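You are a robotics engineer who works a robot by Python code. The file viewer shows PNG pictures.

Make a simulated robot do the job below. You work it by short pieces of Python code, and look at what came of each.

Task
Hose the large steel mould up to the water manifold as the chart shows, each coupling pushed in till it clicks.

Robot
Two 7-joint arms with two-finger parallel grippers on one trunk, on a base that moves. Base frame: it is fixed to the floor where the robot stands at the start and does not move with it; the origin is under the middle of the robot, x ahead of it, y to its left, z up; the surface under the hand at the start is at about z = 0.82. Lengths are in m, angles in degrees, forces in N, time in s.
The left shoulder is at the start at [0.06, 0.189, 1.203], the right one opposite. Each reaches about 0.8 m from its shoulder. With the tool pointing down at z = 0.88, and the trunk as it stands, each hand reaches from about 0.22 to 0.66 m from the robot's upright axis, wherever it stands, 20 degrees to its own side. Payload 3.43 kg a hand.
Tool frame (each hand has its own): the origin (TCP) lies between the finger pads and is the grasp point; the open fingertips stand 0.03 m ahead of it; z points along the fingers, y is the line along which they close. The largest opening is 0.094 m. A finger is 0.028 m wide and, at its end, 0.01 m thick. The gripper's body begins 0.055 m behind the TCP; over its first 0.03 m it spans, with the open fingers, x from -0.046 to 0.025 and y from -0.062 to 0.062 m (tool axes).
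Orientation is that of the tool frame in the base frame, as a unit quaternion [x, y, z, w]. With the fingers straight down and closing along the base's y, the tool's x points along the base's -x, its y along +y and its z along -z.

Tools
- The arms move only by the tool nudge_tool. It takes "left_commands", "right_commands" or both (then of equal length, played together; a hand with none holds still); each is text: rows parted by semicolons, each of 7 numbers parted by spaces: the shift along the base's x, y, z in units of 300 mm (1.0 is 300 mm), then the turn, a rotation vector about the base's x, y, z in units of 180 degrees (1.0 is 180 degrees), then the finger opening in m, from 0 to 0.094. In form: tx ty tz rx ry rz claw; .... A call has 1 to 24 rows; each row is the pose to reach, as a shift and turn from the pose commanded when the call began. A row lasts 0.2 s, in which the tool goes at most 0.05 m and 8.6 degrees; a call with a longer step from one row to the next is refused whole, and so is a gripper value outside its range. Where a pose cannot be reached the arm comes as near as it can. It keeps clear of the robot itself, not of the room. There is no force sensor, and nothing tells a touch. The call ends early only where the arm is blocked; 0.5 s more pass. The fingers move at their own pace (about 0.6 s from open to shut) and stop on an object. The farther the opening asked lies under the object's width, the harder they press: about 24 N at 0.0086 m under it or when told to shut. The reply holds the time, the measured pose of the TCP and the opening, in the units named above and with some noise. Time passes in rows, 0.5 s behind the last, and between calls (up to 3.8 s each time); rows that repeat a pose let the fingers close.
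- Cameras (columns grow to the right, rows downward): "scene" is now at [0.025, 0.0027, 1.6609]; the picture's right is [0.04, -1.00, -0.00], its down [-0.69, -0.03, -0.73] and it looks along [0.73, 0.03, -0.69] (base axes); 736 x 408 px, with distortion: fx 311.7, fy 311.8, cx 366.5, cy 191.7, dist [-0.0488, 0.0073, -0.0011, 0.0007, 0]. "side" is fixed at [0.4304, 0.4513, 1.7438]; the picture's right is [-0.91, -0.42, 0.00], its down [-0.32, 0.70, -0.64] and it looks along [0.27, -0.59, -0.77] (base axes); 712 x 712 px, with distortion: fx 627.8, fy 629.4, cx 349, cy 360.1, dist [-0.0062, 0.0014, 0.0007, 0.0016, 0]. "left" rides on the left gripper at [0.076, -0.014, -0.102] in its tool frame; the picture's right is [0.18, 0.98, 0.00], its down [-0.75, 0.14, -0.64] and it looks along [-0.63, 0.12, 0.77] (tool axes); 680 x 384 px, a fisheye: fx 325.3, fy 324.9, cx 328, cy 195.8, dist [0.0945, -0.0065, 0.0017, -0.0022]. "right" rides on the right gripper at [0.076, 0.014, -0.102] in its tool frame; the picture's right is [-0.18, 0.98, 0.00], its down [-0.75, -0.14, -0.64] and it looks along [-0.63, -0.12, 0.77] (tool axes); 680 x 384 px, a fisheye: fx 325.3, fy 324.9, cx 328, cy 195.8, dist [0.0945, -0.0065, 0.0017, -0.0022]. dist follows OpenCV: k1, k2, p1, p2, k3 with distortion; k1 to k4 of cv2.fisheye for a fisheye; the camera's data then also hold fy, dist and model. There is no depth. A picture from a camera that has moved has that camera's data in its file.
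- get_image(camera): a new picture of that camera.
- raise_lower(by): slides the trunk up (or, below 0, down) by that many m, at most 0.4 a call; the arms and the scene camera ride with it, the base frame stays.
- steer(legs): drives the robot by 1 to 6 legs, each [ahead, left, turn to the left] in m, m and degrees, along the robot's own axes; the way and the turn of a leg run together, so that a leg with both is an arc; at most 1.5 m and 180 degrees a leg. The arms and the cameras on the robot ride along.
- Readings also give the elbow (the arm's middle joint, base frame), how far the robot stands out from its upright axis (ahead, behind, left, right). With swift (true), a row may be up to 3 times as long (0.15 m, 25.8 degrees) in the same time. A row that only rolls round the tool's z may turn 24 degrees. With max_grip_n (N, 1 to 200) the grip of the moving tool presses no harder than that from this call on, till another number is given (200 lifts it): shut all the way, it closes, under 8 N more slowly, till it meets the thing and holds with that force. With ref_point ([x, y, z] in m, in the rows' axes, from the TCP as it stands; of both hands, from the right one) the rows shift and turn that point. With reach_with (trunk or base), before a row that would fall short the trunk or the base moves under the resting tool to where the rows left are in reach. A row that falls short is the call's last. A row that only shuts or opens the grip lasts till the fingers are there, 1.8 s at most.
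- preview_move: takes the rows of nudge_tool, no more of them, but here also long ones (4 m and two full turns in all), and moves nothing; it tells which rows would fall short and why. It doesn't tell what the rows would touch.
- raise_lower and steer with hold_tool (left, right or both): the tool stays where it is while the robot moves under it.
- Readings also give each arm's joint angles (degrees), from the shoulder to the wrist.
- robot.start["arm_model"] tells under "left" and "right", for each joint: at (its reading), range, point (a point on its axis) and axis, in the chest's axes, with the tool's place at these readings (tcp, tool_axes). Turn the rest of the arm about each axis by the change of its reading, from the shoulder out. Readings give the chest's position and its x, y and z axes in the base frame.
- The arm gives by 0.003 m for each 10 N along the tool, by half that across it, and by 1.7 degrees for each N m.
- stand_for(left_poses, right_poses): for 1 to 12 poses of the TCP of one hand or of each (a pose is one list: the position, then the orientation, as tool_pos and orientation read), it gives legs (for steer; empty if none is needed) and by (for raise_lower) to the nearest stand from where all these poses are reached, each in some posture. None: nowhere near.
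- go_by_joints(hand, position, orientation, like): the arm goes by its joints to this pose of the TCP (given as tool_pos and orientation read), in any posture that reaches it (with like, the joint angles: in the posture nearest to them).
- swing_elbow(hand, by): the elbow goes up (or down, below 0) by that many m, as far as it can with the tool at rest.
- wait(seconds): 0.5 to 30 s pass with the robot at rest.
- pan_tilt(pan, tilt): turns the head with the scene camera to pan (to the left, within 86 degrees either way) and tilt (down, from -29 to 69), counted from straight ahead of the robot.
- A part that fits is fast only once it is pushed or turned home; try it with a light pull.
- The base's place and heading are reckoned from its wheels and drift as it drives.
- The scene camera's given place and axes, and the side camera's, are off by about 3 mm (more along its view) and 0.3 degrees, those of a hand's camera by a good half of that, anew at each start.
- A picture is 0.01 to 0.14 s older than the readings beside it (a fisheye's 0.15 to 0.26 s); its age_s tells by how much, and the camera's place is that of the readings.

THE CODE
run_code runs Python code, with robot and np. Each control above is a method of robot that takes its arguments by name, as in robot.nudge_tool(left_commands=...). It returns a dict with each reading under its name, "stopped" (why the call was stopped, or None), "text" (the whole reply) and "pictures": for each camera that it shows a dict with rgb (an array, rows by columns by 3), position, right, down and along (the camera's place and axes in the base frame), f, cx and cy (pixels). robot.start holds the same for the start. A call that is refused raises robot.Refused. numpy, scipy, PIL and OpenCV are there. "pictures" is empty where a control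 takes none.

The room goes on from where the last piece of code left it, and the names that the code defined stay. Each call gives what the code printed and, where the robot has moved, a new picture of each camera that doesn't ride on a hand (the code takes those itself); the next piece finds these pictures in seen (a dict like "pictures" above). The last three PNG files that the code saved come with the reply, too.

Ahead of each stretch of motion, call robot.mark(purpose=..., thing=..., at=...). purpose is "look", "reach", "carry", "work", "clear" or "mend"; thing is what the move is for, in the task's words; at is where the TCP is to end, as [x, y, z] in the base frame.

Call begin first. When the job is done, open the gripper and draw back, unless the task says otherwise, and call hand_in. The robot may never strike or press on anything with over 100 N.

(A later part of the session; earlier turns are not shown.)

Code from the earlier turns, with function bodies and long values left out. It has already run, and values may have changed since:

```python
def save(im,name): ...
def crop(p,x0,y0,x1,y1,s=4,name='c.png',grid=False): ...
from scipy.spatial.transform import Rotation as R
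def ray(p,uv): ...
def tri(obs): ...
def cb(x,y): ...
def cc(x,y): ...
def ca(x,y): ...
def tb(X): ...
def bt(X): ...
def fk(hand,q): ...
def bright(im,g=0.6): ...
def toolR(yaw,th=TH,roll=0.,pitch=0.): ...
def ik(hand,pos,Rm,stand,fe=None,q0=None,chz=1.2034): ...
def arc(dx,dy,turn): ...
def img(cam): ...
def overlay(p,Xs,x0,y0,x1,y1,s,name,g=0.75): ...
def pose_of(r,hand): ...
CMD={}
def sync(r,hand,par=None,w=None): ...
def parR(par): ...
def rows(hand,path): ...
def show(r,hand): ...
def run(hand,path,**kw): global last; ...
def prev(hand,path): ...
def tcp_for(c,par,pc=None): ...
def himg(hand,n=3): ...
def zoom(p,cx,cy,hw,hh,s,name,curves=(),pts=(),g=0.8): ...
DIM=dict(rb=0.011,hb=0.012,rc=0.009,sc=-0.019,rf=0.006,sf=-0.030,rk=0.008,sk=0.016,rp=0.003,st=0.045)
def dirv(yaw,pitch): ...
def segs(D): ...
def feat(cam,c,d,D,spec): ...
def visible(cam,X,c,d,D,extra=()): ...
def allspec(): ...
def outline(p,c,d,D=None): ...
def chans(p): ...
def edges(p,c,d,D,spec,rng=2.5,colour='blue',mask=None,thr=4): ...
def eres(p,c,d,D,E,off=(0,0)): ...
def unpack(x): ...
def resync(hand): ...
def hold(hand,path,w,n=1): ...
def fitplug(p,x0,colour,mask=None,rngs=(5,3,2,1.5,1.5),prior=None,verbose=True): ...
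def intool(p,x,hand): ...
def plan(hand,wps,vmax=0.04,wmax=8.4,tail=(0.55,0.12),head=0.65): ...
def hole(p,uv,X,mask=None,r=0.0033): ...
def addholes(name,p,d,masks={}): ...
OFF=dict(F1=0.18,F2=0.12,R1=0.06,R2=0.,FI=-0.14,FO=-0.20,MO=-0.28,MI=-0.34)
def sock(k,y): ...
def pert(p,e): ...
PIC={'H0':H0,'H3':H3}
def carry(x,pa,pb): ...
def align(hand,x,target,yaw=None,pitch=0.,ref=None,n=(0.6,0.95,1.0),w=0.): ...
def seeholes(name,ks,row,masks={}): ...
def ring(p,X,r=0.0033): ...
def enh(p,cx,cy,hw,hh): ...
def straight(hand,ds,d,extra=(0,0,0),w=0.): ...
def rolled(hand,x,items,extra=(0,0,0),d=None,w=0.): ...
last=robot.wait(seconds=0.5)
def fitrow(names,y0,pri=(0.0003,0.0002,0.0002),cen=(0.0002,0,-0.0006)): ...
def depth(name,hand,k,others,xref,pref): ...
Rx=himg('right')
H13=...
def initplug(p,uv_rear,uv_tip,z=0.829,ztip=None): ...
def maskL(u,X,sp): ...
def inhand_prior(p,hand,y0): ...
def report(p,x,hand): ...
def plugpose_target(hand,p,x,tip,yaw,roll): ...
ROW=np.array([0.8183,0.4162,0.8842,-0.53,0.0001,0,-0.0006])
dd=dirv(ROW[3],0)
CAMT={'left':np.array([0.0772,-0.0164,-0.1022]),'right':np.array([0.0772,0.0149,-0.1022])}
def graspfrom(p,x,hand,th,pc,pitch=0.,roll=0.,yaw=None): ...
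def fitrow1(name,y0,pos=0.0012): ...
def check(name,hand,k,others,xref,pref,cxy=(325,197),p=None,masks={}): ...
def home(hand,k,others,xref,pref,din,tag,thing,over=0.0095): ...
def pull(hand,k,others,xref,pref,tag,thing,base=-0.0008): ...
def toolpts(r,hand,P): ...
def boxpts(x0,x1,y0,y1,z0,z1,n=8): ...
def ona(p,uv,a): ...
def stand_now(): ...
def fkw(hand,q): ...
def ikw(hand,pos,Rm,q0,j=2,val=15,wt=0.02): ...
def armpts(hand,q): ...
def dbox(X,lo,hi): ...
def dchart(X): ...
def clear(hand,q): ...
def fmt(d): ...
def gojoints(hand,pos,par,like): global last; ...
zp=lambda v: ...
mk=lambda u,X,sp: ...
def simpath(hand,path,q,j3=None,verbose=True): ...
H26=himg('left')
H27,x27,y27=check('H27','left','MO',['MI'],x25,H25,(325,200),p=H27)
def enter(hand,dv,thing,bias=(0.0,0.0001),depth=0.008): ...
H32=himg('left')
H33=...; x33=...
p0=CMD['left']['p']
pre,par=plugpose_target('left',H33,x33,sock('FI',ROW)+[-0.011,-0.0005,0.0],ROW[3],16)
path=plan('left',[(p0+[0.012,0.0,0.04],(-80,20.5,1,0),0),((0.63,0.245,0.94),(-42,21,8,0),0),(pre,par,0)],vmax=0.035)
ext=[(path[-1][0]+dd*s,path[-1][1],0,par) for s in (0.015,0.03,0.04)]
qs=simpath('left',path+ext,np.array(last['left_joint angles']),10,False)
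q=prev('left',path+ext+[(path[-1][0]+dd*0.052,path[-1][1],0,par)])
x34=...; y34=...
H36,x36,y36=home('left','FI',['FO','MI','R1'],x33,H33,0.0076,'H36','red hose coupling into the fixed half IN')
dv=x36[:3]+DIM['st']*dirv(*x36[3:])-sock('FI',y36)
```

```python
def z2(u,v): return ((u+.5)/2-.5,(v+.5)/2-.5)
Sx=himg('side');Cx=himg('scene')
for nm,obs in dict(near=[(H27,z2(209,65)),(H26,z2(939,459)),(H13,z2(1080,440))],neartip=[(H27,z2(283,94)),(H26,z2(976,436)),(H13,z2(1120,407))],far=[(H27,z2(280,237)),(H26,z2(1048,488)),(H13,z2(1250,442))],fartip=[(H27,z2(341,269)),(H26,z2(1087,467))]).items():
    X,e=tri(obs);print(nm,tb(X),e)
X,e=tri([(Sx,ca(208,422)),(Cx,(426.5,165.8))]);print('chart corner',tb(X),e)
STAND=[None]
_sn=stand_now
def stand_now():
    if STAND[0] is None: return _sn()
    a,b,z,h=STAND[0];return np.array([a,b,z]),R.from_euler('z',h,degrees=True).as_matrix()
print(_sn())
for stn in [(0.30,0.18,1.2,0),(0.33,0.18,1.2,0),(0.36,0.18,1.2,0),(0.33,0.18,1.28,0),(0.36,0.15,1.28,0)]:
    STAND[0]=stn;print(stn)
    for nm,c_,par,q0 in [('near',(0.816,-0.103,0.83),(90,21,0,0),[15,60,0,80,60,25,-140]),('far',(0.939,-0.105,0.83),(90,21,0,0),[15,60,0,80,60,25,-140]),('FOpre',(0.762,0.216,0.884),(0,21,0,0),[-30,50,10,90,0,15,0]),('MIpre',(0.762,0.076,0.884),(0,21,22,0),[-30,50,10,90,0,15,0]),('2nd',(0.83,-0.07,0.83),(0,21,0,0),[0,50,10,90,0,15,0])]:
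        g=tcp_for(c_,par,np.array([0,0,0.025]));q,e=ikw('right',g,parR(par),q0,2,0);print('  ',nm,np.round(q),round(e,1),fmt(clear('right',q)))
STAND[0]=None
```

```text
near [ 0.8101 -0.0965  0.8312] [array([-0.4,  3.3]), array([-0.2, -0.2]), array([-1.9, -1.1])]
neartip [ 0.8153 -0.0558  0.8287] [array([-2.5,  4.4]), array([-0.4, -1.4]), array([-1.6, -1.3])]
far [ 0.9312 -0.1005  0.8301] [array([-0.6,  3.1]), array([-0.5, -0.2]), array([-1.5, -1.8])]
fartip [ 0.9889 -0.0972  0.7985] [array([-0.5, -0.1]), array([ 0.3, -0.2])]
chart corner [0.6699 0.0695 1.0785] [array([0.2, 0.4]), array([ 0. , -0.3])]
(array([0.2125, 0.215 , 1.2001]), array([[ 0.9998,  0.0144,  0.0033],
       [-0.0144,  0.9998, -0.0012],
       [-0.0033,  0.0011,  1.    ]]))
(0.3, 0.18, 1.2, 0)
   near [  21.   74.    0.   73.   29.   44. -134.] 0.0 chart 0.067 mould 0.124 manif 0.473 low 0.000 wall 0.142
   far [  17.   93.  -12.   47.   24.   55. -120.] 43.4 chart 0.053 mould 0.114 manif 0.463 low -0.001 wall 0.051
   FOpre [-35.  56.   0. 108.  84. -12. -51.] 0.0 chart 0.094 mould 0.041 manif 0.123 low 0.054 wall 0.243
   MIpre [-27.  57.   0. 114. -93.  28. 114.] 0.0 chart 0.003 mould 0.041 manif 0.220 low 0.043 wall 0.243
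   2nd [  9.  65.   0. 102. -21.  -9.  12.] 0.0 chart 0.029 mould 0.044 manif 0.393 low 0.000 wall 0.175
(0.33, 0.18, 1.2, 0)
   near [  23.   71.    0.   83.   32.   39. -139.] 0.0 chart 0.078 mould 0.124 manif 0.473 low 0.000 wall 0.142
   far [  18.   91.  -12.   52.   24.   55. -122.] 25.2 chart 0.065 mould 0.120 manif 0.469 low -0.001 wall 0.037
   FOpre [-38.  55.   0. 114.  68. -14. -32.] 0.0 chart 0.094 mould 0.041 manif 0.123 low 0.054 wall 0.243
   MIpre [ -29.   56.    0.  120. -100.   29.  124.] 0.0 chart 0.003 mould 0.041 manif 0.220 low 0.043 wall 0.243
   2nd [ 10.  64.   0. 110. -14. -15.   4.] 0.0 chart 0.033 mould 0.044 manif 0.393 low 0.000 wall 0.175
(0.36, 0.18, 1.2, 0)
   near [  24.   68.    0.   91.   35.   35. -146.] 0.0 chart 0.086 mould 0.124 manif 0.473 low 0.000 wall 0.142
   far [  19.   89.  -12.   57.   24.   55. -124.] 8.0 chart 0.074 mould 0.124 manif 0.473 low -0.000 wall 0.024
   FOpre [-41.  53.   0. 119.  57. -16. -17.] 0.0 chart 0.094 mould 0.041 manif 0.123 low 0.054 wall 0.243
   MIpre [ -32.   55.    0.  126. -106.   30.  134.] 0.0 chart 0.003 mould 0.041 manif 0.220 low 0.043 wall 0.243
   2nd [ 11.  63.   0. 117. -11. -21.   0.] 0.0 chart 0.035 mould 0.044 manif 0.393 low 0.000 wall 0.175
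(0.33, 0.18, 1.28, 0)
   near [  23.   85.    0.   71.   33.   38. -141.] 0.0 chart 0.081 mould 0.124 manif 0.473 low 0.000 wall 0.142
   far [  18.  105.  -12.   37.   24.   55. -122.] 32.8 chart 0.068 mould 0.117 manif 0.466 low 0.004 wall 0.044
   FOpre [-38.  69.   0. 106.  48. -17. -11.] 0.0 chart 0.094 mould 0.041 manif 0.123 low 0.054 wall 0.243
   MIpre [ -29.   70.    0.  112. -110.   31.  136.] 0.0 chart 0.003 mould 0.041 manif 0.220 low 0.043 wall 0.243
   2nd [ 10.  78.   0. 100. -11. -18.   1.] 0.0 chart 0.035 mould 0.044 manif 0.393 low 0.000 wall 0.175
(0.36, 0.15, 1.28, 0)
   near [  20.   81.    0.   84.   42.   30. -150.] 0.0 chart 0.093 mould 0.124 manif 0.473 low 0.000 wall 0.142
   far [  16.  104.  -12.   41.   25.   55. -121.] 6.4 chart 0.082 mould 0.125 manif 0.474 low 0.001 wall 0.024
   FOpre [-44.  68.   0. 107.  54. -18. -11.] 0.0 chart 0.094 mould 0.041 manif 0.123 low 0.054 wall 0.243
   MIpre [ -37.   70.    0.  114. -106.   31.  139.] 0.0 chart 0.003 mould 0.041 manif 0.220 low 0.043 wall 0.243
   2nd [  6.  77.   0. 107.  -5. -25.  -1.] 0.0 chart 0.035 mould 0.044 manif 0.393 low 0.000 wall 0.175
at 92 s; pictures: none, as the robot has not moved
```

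```python
STAND[0]=(0.30,0.16,1.27,0)
q0=np.array(last['right_joint angles']);t,M,_,_=fkw('right',q0);print(t,fmt(clear('right',q0)))
CMDsave=dict(CMD['right']);CMD['right']=dict(p=t,M=M,par=np.array([0,0,0,0.]),w=0.094)
parN=(89,21,0,0);gN=tcp_for((0.814,-0.099,0.8295),parN,np.array([0,0,0.025]));hovN=gN+[0,0,0.045]+[0,-0.008,0]
pathR=plan('right',[((0.70,-0.20,1.145),(25,12,0,0),0.07),((0.805,-0.135,1.07),(68,19,0,0),0.05),(hovN,parN,0.042)])
qs=simpath('right',pathR,q0,0)
CMD['right']=dict(p=gN,M=parR(parN),par=np.array(parN,float),w=0.)
q1,e=ikw('right',gN,parR(parN),qs[-1],2,0)
parF=(0,21,0,0);preF=tcp_for((0.762,0.216,0.884),parF,np.array([0,0,0.025]))
pathF=plan('right',[(gN+[-0.008,0.005,0.06],(89,21,0,0),0),((0.765,0.0,1.0),(84,18,0,0),0),((0.752,0.17,1.0),(60,18,0,0),0),((0.74,0.225,0.955),(20,20,0,0),0),(preF,parF,0)])
qs=simpath('right',pathF,q1,0)
CMD['right']=CMDsave;STAND[0]=None
```

```text
[ 0.6187 -0.271   1.1422] chart 0.047 mould 0.342 manif 0.559 low 0.196 wall 0.355
[ 0.635 -0.256  1.144] [5. 3. 0. 0.] [ 41.  25.   0. 119.   3.  35. -48.] 0.0 chart 0.037 mould 0.321
[ 0.659 -0.234  1.145] [12.  7.  0.  0.] [ 37.  24.   0. 120.  10.  32. -57.] 0.0 chart 0.034 mould 0.291
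[ 0.682 -0.214  1.145] [19. 10.  0.  0.] [ 34.  25.   0. 119.  16.  31. -66.] 0.0 chart 0.032 mould 0.264
[ 0.705 -0.196  1.145] [27. 12.  0.  0.] [ 31.  26.   0. 117.  20.  32. -75.] 0.0 chart 0.035 mould 0.240
[ 0.728 -0.182  1.14 ] [35. 14.  0.  0.] [ 29.  29.  -0. 114.  24.  33. -83.] 0.0 chart 0.043 mould 0.218
[ 0.751 -0.169  1.13 ] [43. 16.  0.  0.] [ 27.  33.   0. 109.  26.  35. -91.] 0.0 chart 0.055 mould 0.196
[ 0.773 -0.157  1.115] [51. 17.  0.  0.] [ 25.  37.   0. 104.  28.  37. -98.] 0.0 chart 0.071 mould 0.176
[ 0.792 -0.146  1.097] [59. 18.  0.  0.] [  23.   43.    0.   99.   28.   40. -104.] 0.0 chart 0.074 mould 0.158
[ 0.804 -0.136  1.074] [67. 19.  0.  0.] [  22.   48.    0.   94.   29.   42. -111.] 0.0 chart 0.068 mould 0.144
[ 0.809 -0.128  1.039] [75. 20.  0.  0.] [  21.   54.    0.   90.   30.   42. -119.] 0.0 chart 0.065 mould 0.137
[ 0.811 -0.122  1.001] [80. 20.  0.  0.] [  20.   60.    0.   87.   31.   42. -125.] 0.0 chart 0.067 mould 0.134
[ 0.813 -0.119  0.962] [84. 21.  0.  0.] [  20.   66.    0.   82.   31.   41. -130.] 0.0 chart 0.074 mould 0.131
[ 0.814 -0.117  0.924] [87. 21.  0.  0.] [  20.   73.    0.   77.   31.   41. -133.] 0.0 chart 0.088 mould 0.129
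[ 0.814 -0.116  0.902] [89. 21.  0.  0.] [  20.   77.    0.   74.   31.   41. -134.] 0.0 chart 0.092 mould 0.128
[ 0.814 -0.116  0.898] [89. 21.  0.  0.] [  20.   77.    0.   73.   31.   41. -134.] 0.0 chart 0.090 mould 0.128
worst chart 0.032 mould 0.128 manif 0.477 low 0.045 wall 0.144
[ 0.811 -0.107  0.878] [89. 21.  0.  0.] [  19.   80.   -0.   72.   32.   39. -135.] 0.0 chart 0.081 mould 0.119
[ 0.805 -0.102  0.916] [89. 21.  0.  0.] [  18.   73.    0.   80.   33.   39. -135.] 0.0 chart 0.085 mould 0.115
[ 0.794 -0.085  0.948] [88. 20.  0.  0.] [  16.   66.   -0.   88.   35.   36. -135.] 0.0 chart 0.061 mould 0.098
[ 0.783 -0.059  0.974] [87. 19.  0.  0.] [  13.   60.    0.   97.   37.   33. -133.] 0.0 chart 0.045 mould 0.073
[ 0.771 -0.027  0.994] [86. 18.  0.  0.] [   9.   55.    0.  103.   40.   30. -130.] 0.0 chart 0.032 mould 0.045
[0.764 0.01  1.   ] [83. 18.  0.  0.] [   4.   53.    0.  107.   45.   26. -128.] 0.0 chart 0.023 mould 0.021
[0.76  0.048 1.   ] [80. 18.  0.  0.] [  -2.   52.    0.  109.   51.   23. -126.] 0.0 chart 0.017 mould 0.022
[0.758 0.087 1.   ] [75. 18.  0.  0.] [  -8.   52.    0.  110.   57.   20. -122.] 0.0 chart 0.012 mould 0.015
[0.756 0.125 1.   ] [70. 18.  0.  0.] [ -14.   52.    0.  110.   63.   17. -116.] 0.0 chart 0.005 mould 0.019
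[0.753 0.163 1.   ] [62. 18.  0.  0.] [ -20.   52.    0.  110.   68.   13. -108.] 0.0 chart 0.001 mould 0.024
[0.75  0.184 0.998] [54. 18.  0.  0.] [ -24.   52.    0.  110.   75.    9. -104.] 0.0 chart 0.010 mould 0.027
[0.746 0.2   0.991] [46. 18.  0.  0.] [ -28.   53.    0.  110.   93.    6. -110.] 0.0 chart 0.006 mould 0.027
[0.743 0.212 0.982] [38. 19.  0.  0.] [ -31.   55.    0.  109.  138.    3. -145.] 0.0 chart 0.025 mould 0.031
[0.741 0.221 0.97 ] [30. 19.  0.  0.] [-34.  57.   0. 108.  16.  -4. -12.] 0.0 chart 0.048 mould 0.040
[0.74  0.225 0.958] [22. 20.  0.  0.] [-36.  59.  -0. 107.  42.  -7. -29.] 0.0 chart 0.068 mould 0.044
[0.742 0.224 0.943] [14. 20.  0.  0.] [-37.  62.  -0. 105.  56.  -9. -34.] 0.0 chart 0.083 mould 0.046
[0.748 0.221 0.922] [ 5. 21.  0.  0.] [-37.  66.  -0. 101.  67. -12. -36.] 0.0 chart 0.090 mould 0.043
[0.752 0.217 0.91 ] [ 1. 21.  0.  0.] [-37.  68.   0.  99.  72. -13. -37.] 0.0 chart 0.094 mould 0.042
[0.753 0.216 0.907] [-0. 21.  0.  0.] [-37.  69.  -0.  98.  73. -13. -37.] 0.0 chart 0.094 mould 0.041
worst chart 0.001 mould 0.015 manif 0.123 low 0.025 wall 0.146
at 92 s; pictures: none, as the robot has not moved
```

```python
resync('left');c=CMD['left'];p0=c['p'].copy();par0=c['par'].copy();zt=c['M'][:,2]
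park=np.array([0.61,0.525,0.95]);parP=(-70,30,0,0)
path=[(p0,c['M'],0.034,par0)]+plan('left',[(p0-0.04*zt,par0,0.034),((0.69,0.39,0.98),(-25,24,10,0),0.06),(park,parP,0.094)],tail=(0.5,))
qs=simpath('left',path,np.array(last['left_joint angles']),10,False);print(np.round(qs[-1]))
q=prev('left',path)
if 'every row' in q['text']:
    robot.mark(purpose='clear',thing='red hose coupling in the fixed half IN',at=[float(v) for v in bt(park)])
    r=run('left',path)
    robot.mark(purpose='reach',thing='black hose coupling',at=[float(v) for v in bt(gN)])
    last=robot.raise_lower(by=0.07)
    cpos,Rs=stand_now();dxy=Rs.T@np.array([0.30-cpos[0],0.16-cpos[1],0]);print(cpos,dxy)
    last=robot.steer(legs=[[float(dxy[0]),float(dxy[1]),0.0]]);print(last['text']);print(stand_now())
```

```text
worst chart 0.185 mould 0.006 manif 0.039 low 0.044 wall 0.208
[  37.   45.   10.  109.   52.   38. -153.]
12 every row is in reach
left t 95.9 stopped None tcp [0.607  0.5242 0.9511] err mm [-3.  -0.8  1.1] rot err [ 0.02 -0.1  -0.07] w 0.094 q [36.5, 35.0, 27.6, 98.0, 49.5, 39.3, -150.1] chest z 1.1992
[0.2081 0.2156 1.2642] [ 0.0927 -0.0543  0.0001]
time_s: 99.1
left_tool_pos: [0.8387, 0.0655, 1.0215]
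left_orientation: [0.737, 0.625, -0.197, 0.168]
left_width: 0.094
left_joint angles: [36.5, 36.6, 23.1, 101.3, 49.7, 39.2, -150.4]
left_elbow: [0.7331, 0.1553, 1.441]
right_tool_pos: [0.4008, -0.5425, 1.1425]
right_orientation: [0.26, 0.966, 0.0, -0.001]
right_width: 0.094
right_joint angles: [43.0, 23.2, 3.0, 115.9, 0.0, 38.0, -43.0]
right_elbow: [0.3414, -0.3564, 1.5384]
trunk travel left (down, up): [-0.838, 0.152]
robot x, y, heading: [0.337, -0.0065, -30.0]
stands out: [0.459, 0.252, 0.46, 0.495]
chest position: [0.3413, -0.0085, 1.2654]
chest axes: [[0.8647, -0.5023, -0.0016], [0.5023, 0.8647, 0.0002], [0.0013, -0.0009, 1.0]]
head pan, tilt: [-0.1, 56.1]
(array([0.3015, 0.1601, 1.2654]), array([[ 0.9999,  0.0131,  0.0016],
       [-0.0131,  0.9999, -0.0001],
       [-0.0016,  0.0002,  1.    ]]))
at 99 s; pictures: scene, side
```

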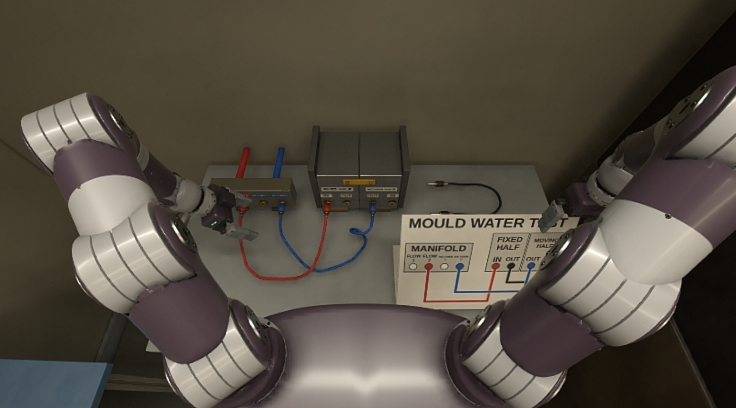

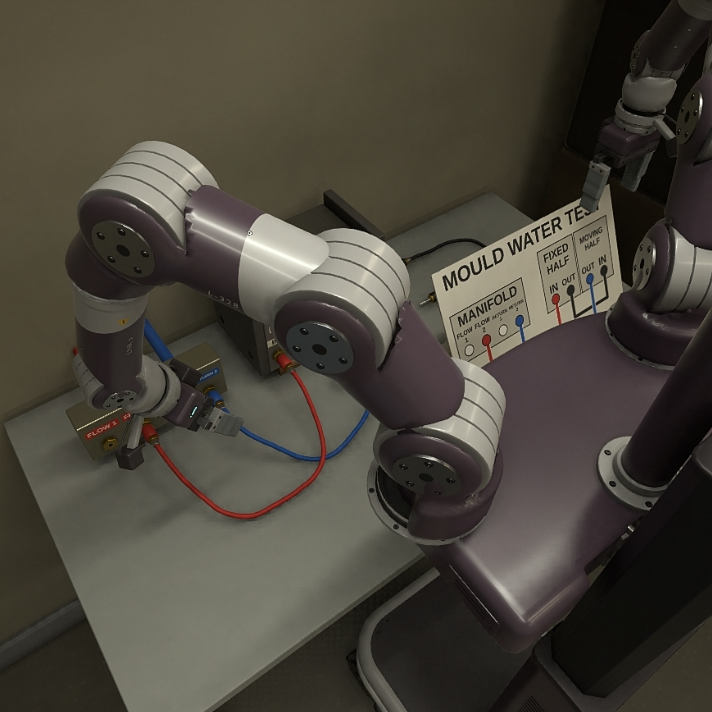

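```python
sync(last,'left');sync(last,'right',(-0.6,0,0,0),0.094)
HL=himg('left');HR=himg('right');Cx=himg('scene')
PIC['HL']=HL
overlay(HL,[bt(sock(k,ROW)) for k in OFF]+[bt([0.6699,0.0695,1.0785]),bt([0.814,-0.099,0.829]),bt([0.935,-0.102,0.829])],0,0,680,384,2,'a.png')
overlay(HR,[bt(sock(k,ROW)) for k in OFF]+[bt([0.6699,0.0695,1.0785]),bt([0.6681,-0.3508,1.078]),bt([0.814,-0.099,0.829]),bt([0.935,-0.102,0.829])],0,0,680,384,2,'b.png')
overlay(Cx,[bt(sock(k,ROW)) for k in OFF]+[bt([0.6699,0.0695,1.0785]),bt([0.814,-0.099,0.829]),bt([0.935,-0.102,0.829])],290,150,530,290,6,'c.png')
```

```text
at 99 s; pictures: a.png, b.png, c.png
```

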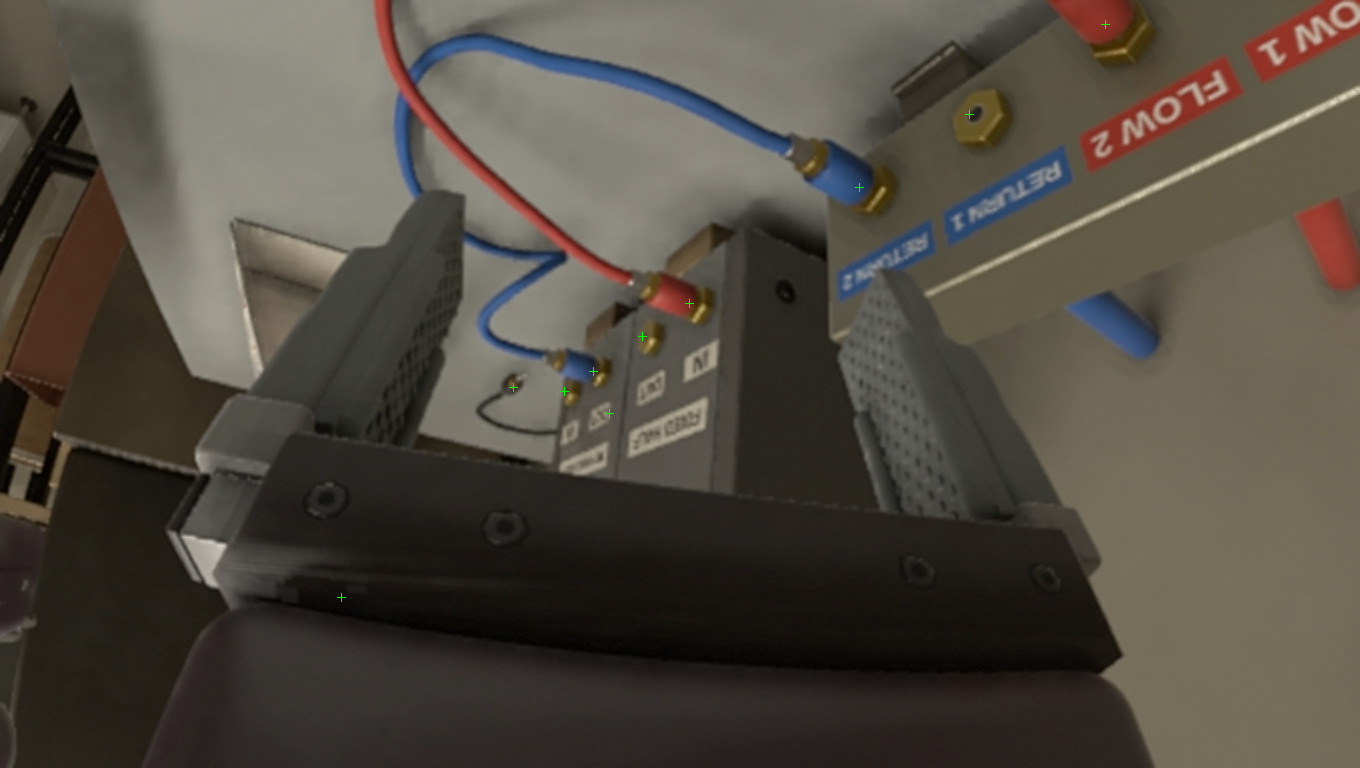

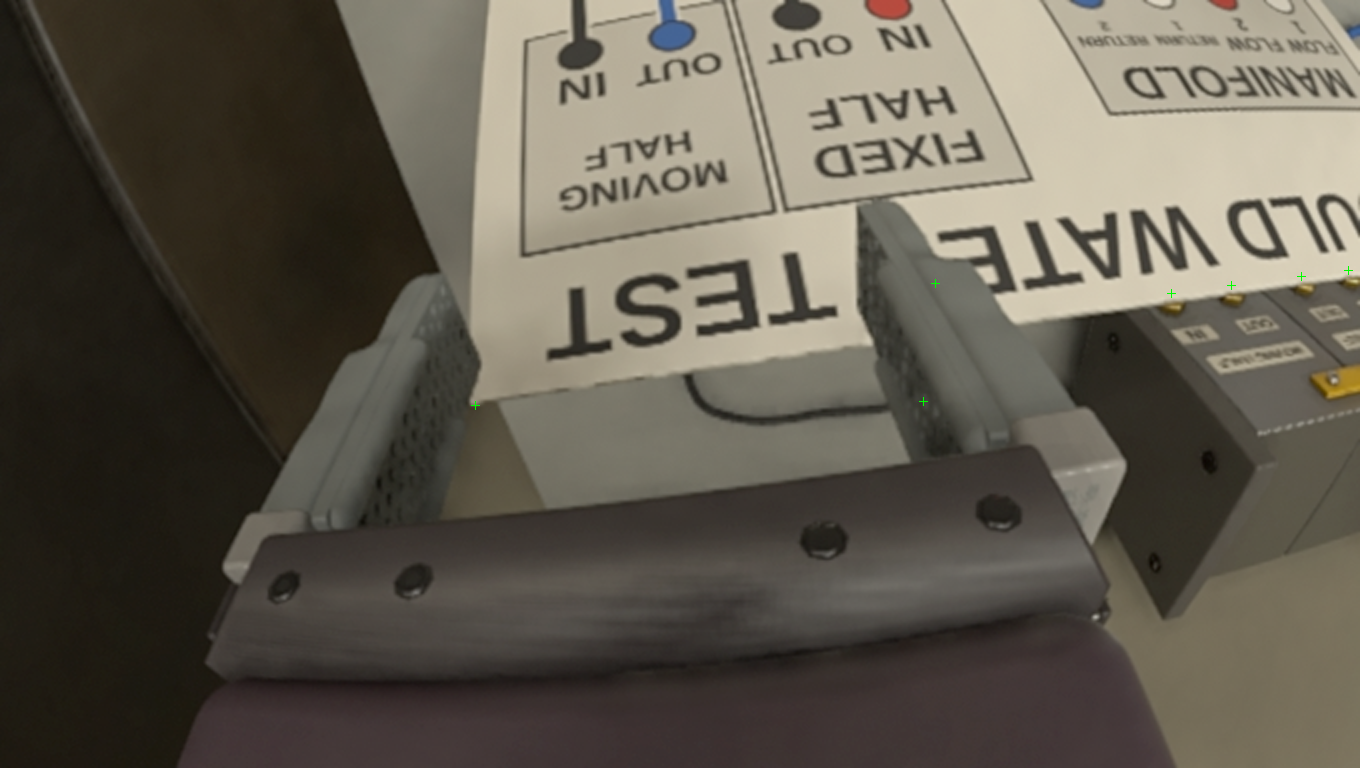

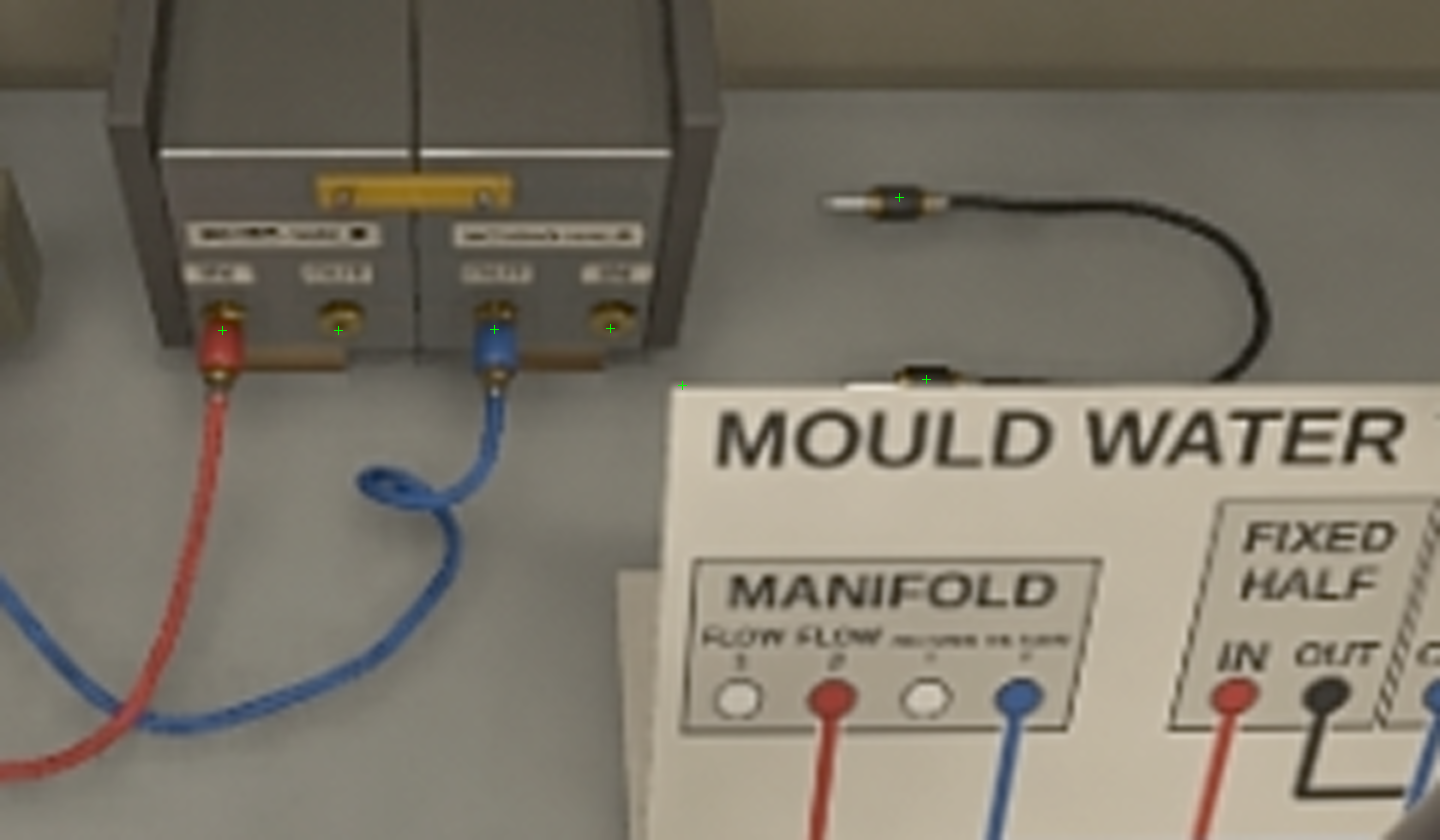

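```python
parN=(89,21,0,0);gN=tcp_for((0.814,-0.099,0.8295),parN,np.array([0,0,0.025]));hovN=gN+[0,-0.008,0.04]
pathR=plan('right',[((0.70,-0.20,1.15),(25,12,0,0),0.07),((0.805,-0.135,1.07),(68,19,0,0),0.05),(hovN,parN,0.042)])
qs=simpath('right',pathR,np.array(last['right_joint angles']),10,False);print(np.round(qs[-1]))
qs=simpath('right',pathR,np.array(last['right_joint angles']),35,False);print(np.round(qs[-1]))
q=prev('right',pathR+[(gN,parR(parN),0.04,parN)])
if 'every row' in q['text']:
    robot.mark(purpose='reach',thing='black hose coupling',at=[float(v) for v in bt(gN)])
    r=run('right',pathR);print(fmt(clear('right',np.array(last['right_joint angles']))))
    H40=himg('right');crop(bright(H40['rgb'],0.8),0,0,680,384,2,'a.png')
    zoom(H40,325,110,60,70,7,'b.png',[outline(H40,bt([0.814,-0.099,0.829]),bt(dirv(89,0)))],g=0.6);
```

```text
worst chart 0.037 mould 0.128 manif 0.477 low 0.040 wall 0.144
[  19.   73.   10.   66.   30.   42. -133.]
worst chart 0.037 mould 0.128 manif 0.477 low 0.040 wall 0.144
[  19.   63.   35.   45.   28.   47. -129.]
16 every row is in reach
right t 103.1 stopped None tcp [ 0.8132 -0.1159  0.8929] err mm [-0.6  0.   0.1] rot err [ 0.14 -0.14 -0.14] w 0.0421 q [18.8, 72.6, 8.9, 68.0, 31.2, 41.6, -134.0] chest z 1.2657
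chart 0.086 mould 0.128 manif 0.477 low 0.043 wall 0.146
at 103 s; pictures: scene, side, a.png, b.png
```

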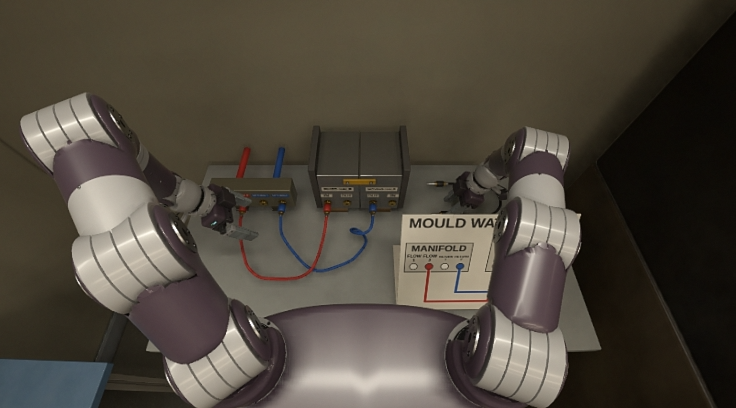

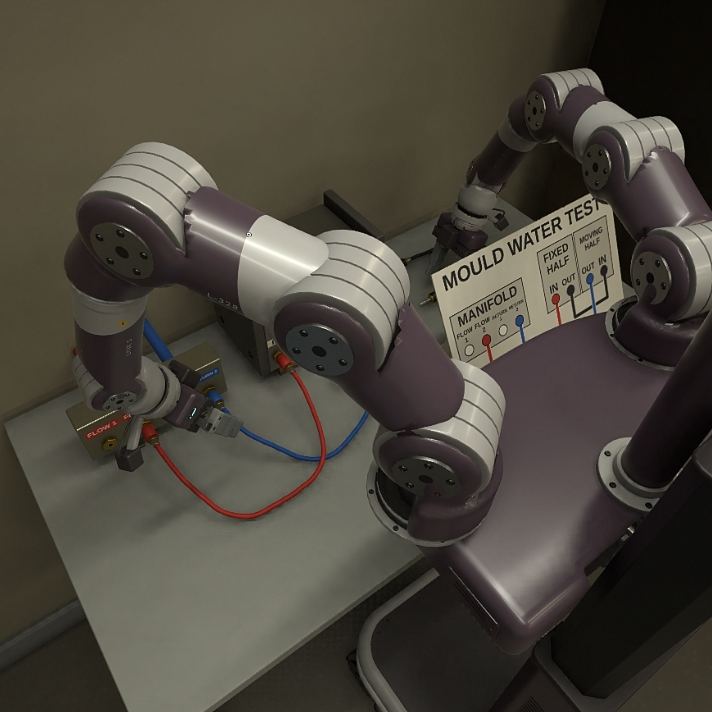

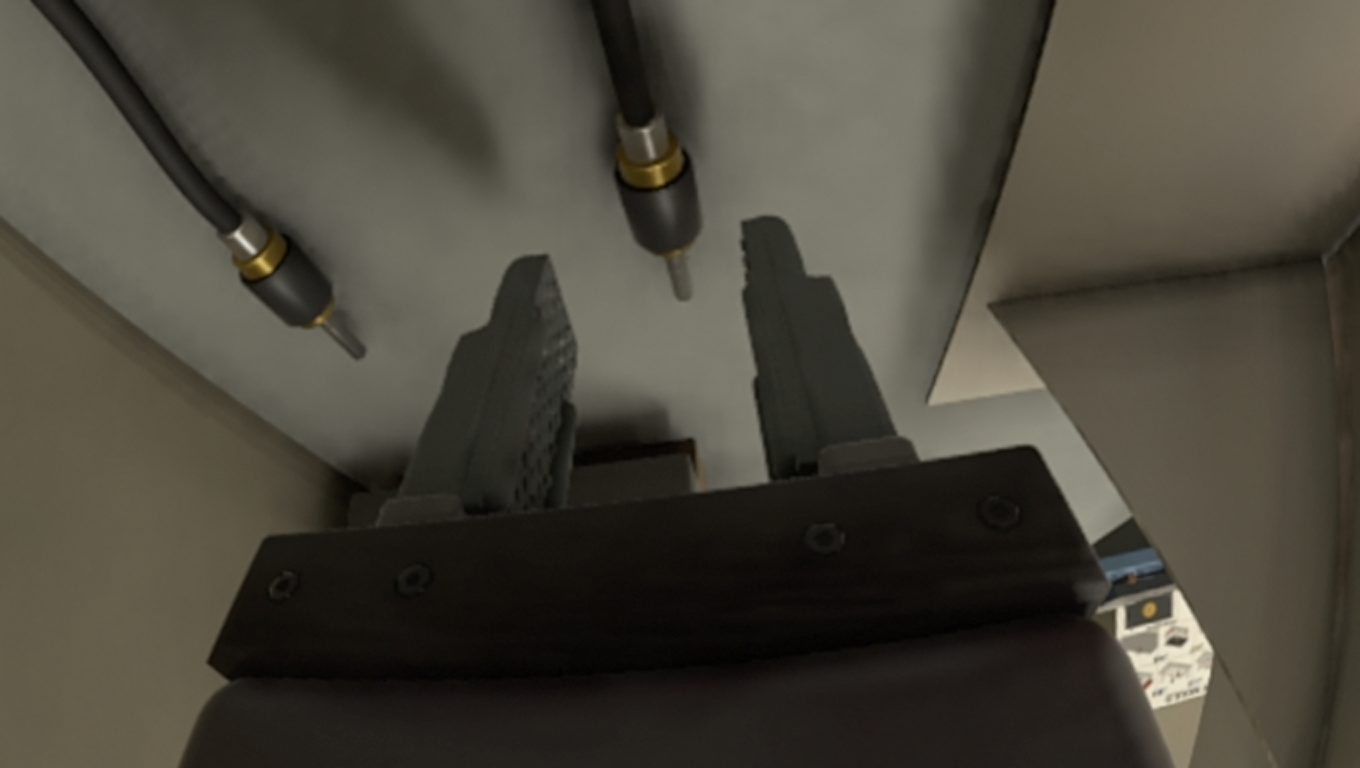

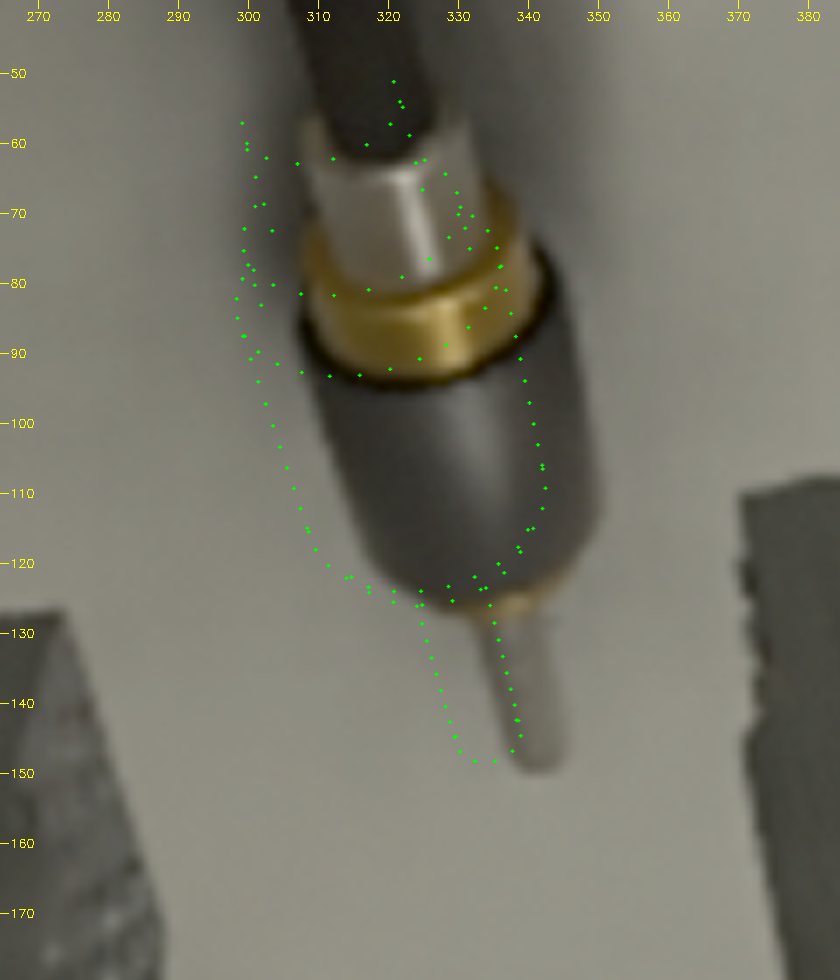

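```python
a=zoom(H32,340,115,60,25,10,None,g=0.6);b=zoom(H40,322,118,60,25,10,None,g=0.6);save(np.vstack([a,b]),'a.png')
def tipmid(p,hand,uvs):
    t,M=pose_of(p['last'],hand);ds=[M.T@tb(ray(p,uv)) for uv in uvs]
    P=[d*(0.1322/d[2]) for d in ds];print(hand,P,'cam',M.T@(tb(p['position'])-t),'width',P[0][1]-P[1][1]);return (P[0]+P[1])/2
mL=tipmid(H32,'left',[(292.7,105.8),(384.6,122.3)]);mR=tipmid(H40,'right',[(370.3,110),(273.6,126.7)]);print(mL,mR)
x40,E=fitplug(H40,[0.8098,-0.0978,0.829,88.5,0],'black',rngs=(4,3,2,1.5,1.5))
zoom(H40,328,105,50,60,8,'b.png',[outline(H40,bt(x40[:3]),bt(dirv(*x40[3:])))],[e[1] for e in E],g=0.6);
x40f,E=fitplug(H40,initplug(H40,(119,113),(179,176),0.829,0.829),'black',rngs=(4,3,2,1.5,1.5))
```

```text
left [array([-0.0612, -0.0046,  0.1322]), array([-0.0615,  0.0372,  0.1322])] cam [ 0.0782 -0.0139 -0.1024] width -0.04185895920683851
right [array([-0.0633,  0.0071,  0.1322]), array([-0.0634, -0.0372,  0.1322])] cam [ 0.0751  0.0162 -0.1033] width 0.0442606368688531
[-0.0613  0.0163  0.1322] [-0.0634 -0.015   0.1322]
plug [ 0.8095 -0.1013  0.8333 89.3807  0.0116] n 114 rms 0.5 sd [0.0001 0.0006 0.0005 0.1023 0.2971]
plug [ 0.93   -0.1002  0.8316 89.7427  0.3473] n 112 rms 0.46 sd [0.0007 0.0007 0.0007 0.3338 0.3217]
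at 103 s; pictures: a.png, b.png
```

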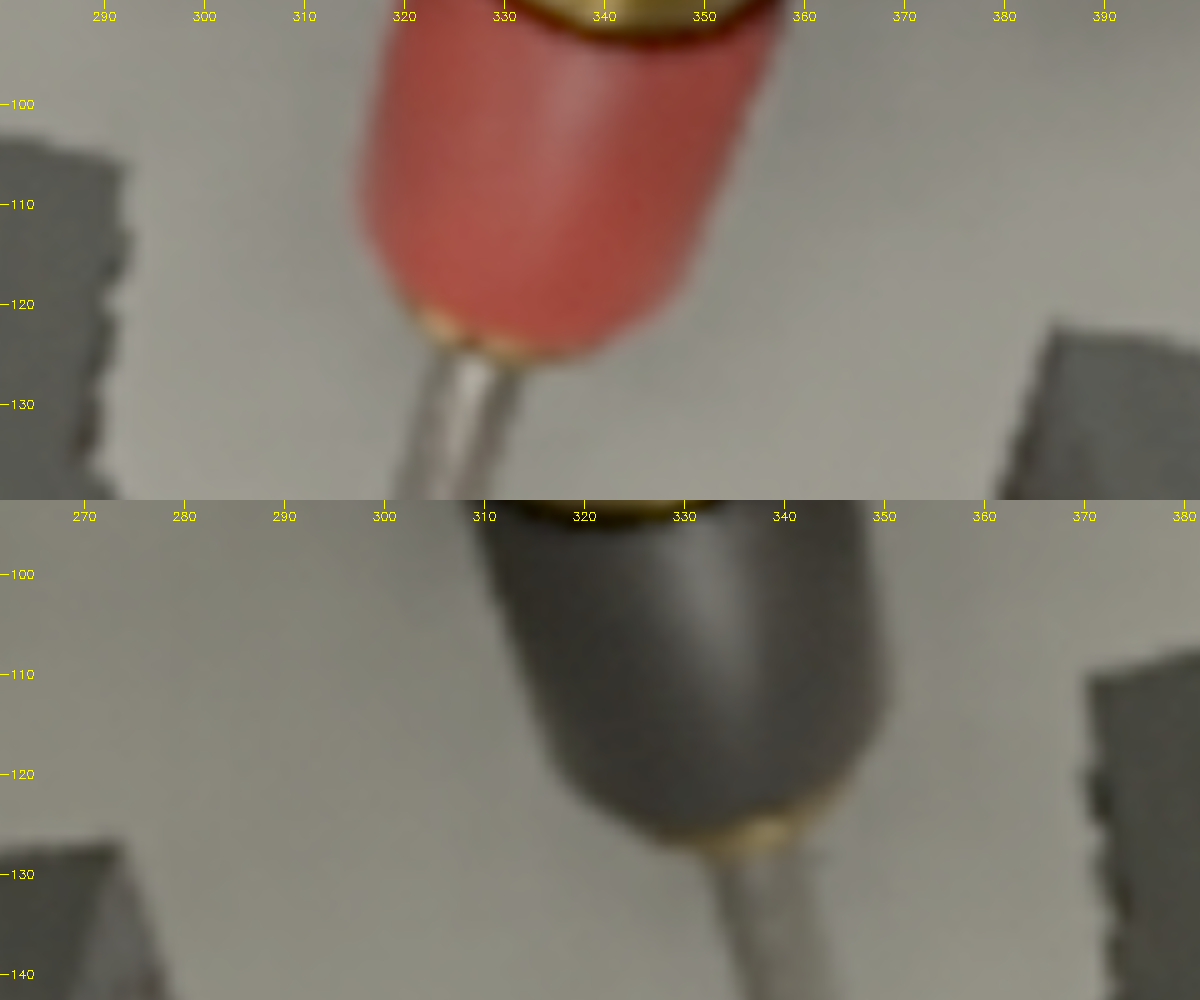

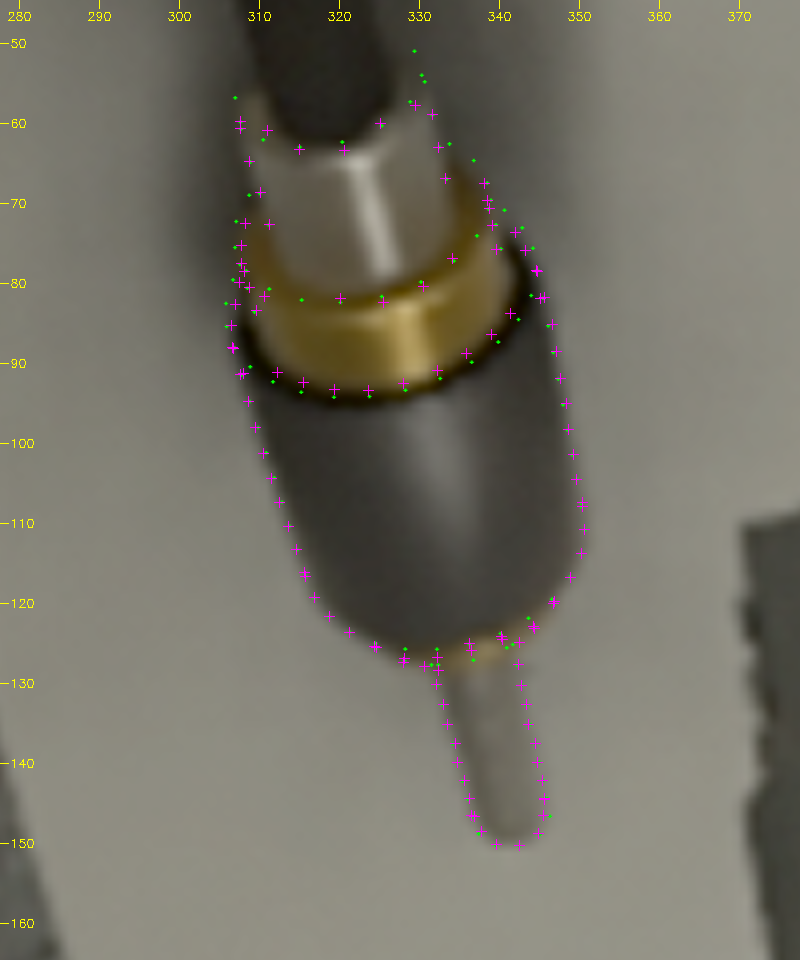

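```python
CAMT['right']=np.array([0.0787,0.0149,-0.101])
for h in (HR,H40,Rx):
    t,M=pose_of(h['last'],'right');print(M.T@(tb(h['position'])-t))
resync('right')
g,par=graspfrom(H40,x40,'right',21.3,(-0.0006,0,0.0250));g[2]=0.8525
path=plan('right',[(g+[0,0,0.012],par,0.036),(g,par,0.033)],vmax=0.016,tail=(0.3,))
path=hold('right',path,0.0,2)
q=prev('right',path)
def maskR(u,X,sp):
    xr=np.interp(u[1],[100,112,142,149,184,224],[362,344,344,339.5,341,343.5])
    return u[0]<xr and not (sp[0]==2 and sp[1] in 'LR') and not (sp[0]==2 and u[0]<311)
def report(p,x,hand):
    t,M=pose_of(p['last'],hand);c=M.T@(x[:3]-tb(p['position']))+CAMT[hand];d=M.T@dirv(*x[3:5])
    print('in tool',c,'theta',np.degrees(np.arctan2(d[2],-d[0])),'lat',np.degrees(d[1]),'finger front',(np.array([-0.014,0,0.03])-c)@d)
    return c,d
if 'every row' in q['text']:
    robot.mark(purpose='reach',thing='black hose coupling',at=[float(v) for v in bt(g)])
    r=run('right',path)
    H41=himg('right')
    x41,E=fitplug(H41,x40,'black',maskR,rngs=(5,4,3,2,1.5,1.5),prior=inhand_prior(H41,'right',-0.0149))
    zoom(H41,328,158,55,60,8,'a.png',[outline(H41,bt(x41[:3]),bt(dirv(*x41[3:])))],[e[1] for e in E],g=0.6);report(H41,x41,'right');
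```

```text
[ 0.0769  0.0135 -0.1018]
[ 0.0751  0.0162 -0.1033]
[ 0.0772  0.0132 -0.1019]
plug [ 0.8107 -0.1038  0.8298] tcp [ 0.8106 -0.1135  0.8529] low corner 0.8198722729336172
6 every row is in reach
right t 105.0 stopped None tcp [ 0.8101 -0.116   0.8523] err mm [-0.5 -2.5 -0.2] rot err [-0.23  0.09 -0.05] w 0.0195 q [18.7, 80.0, 8.5, 61.7, 31.1, 41.2, -134.5] chest z 1.2657
plug [ 0.8115 -0.1012  0.8312 89.3495 -0.5858] n 52 rms 0.28 sd [0.0001 0.0009 0.0006 0.108  0.3557]
in tool [-0.0029  0.0001  0.0263] theta 21.65090709805475 lat 0.022423185883470288 finger front 0.011648809074987283
at 105 s; pictures: scene, side, a.png
```

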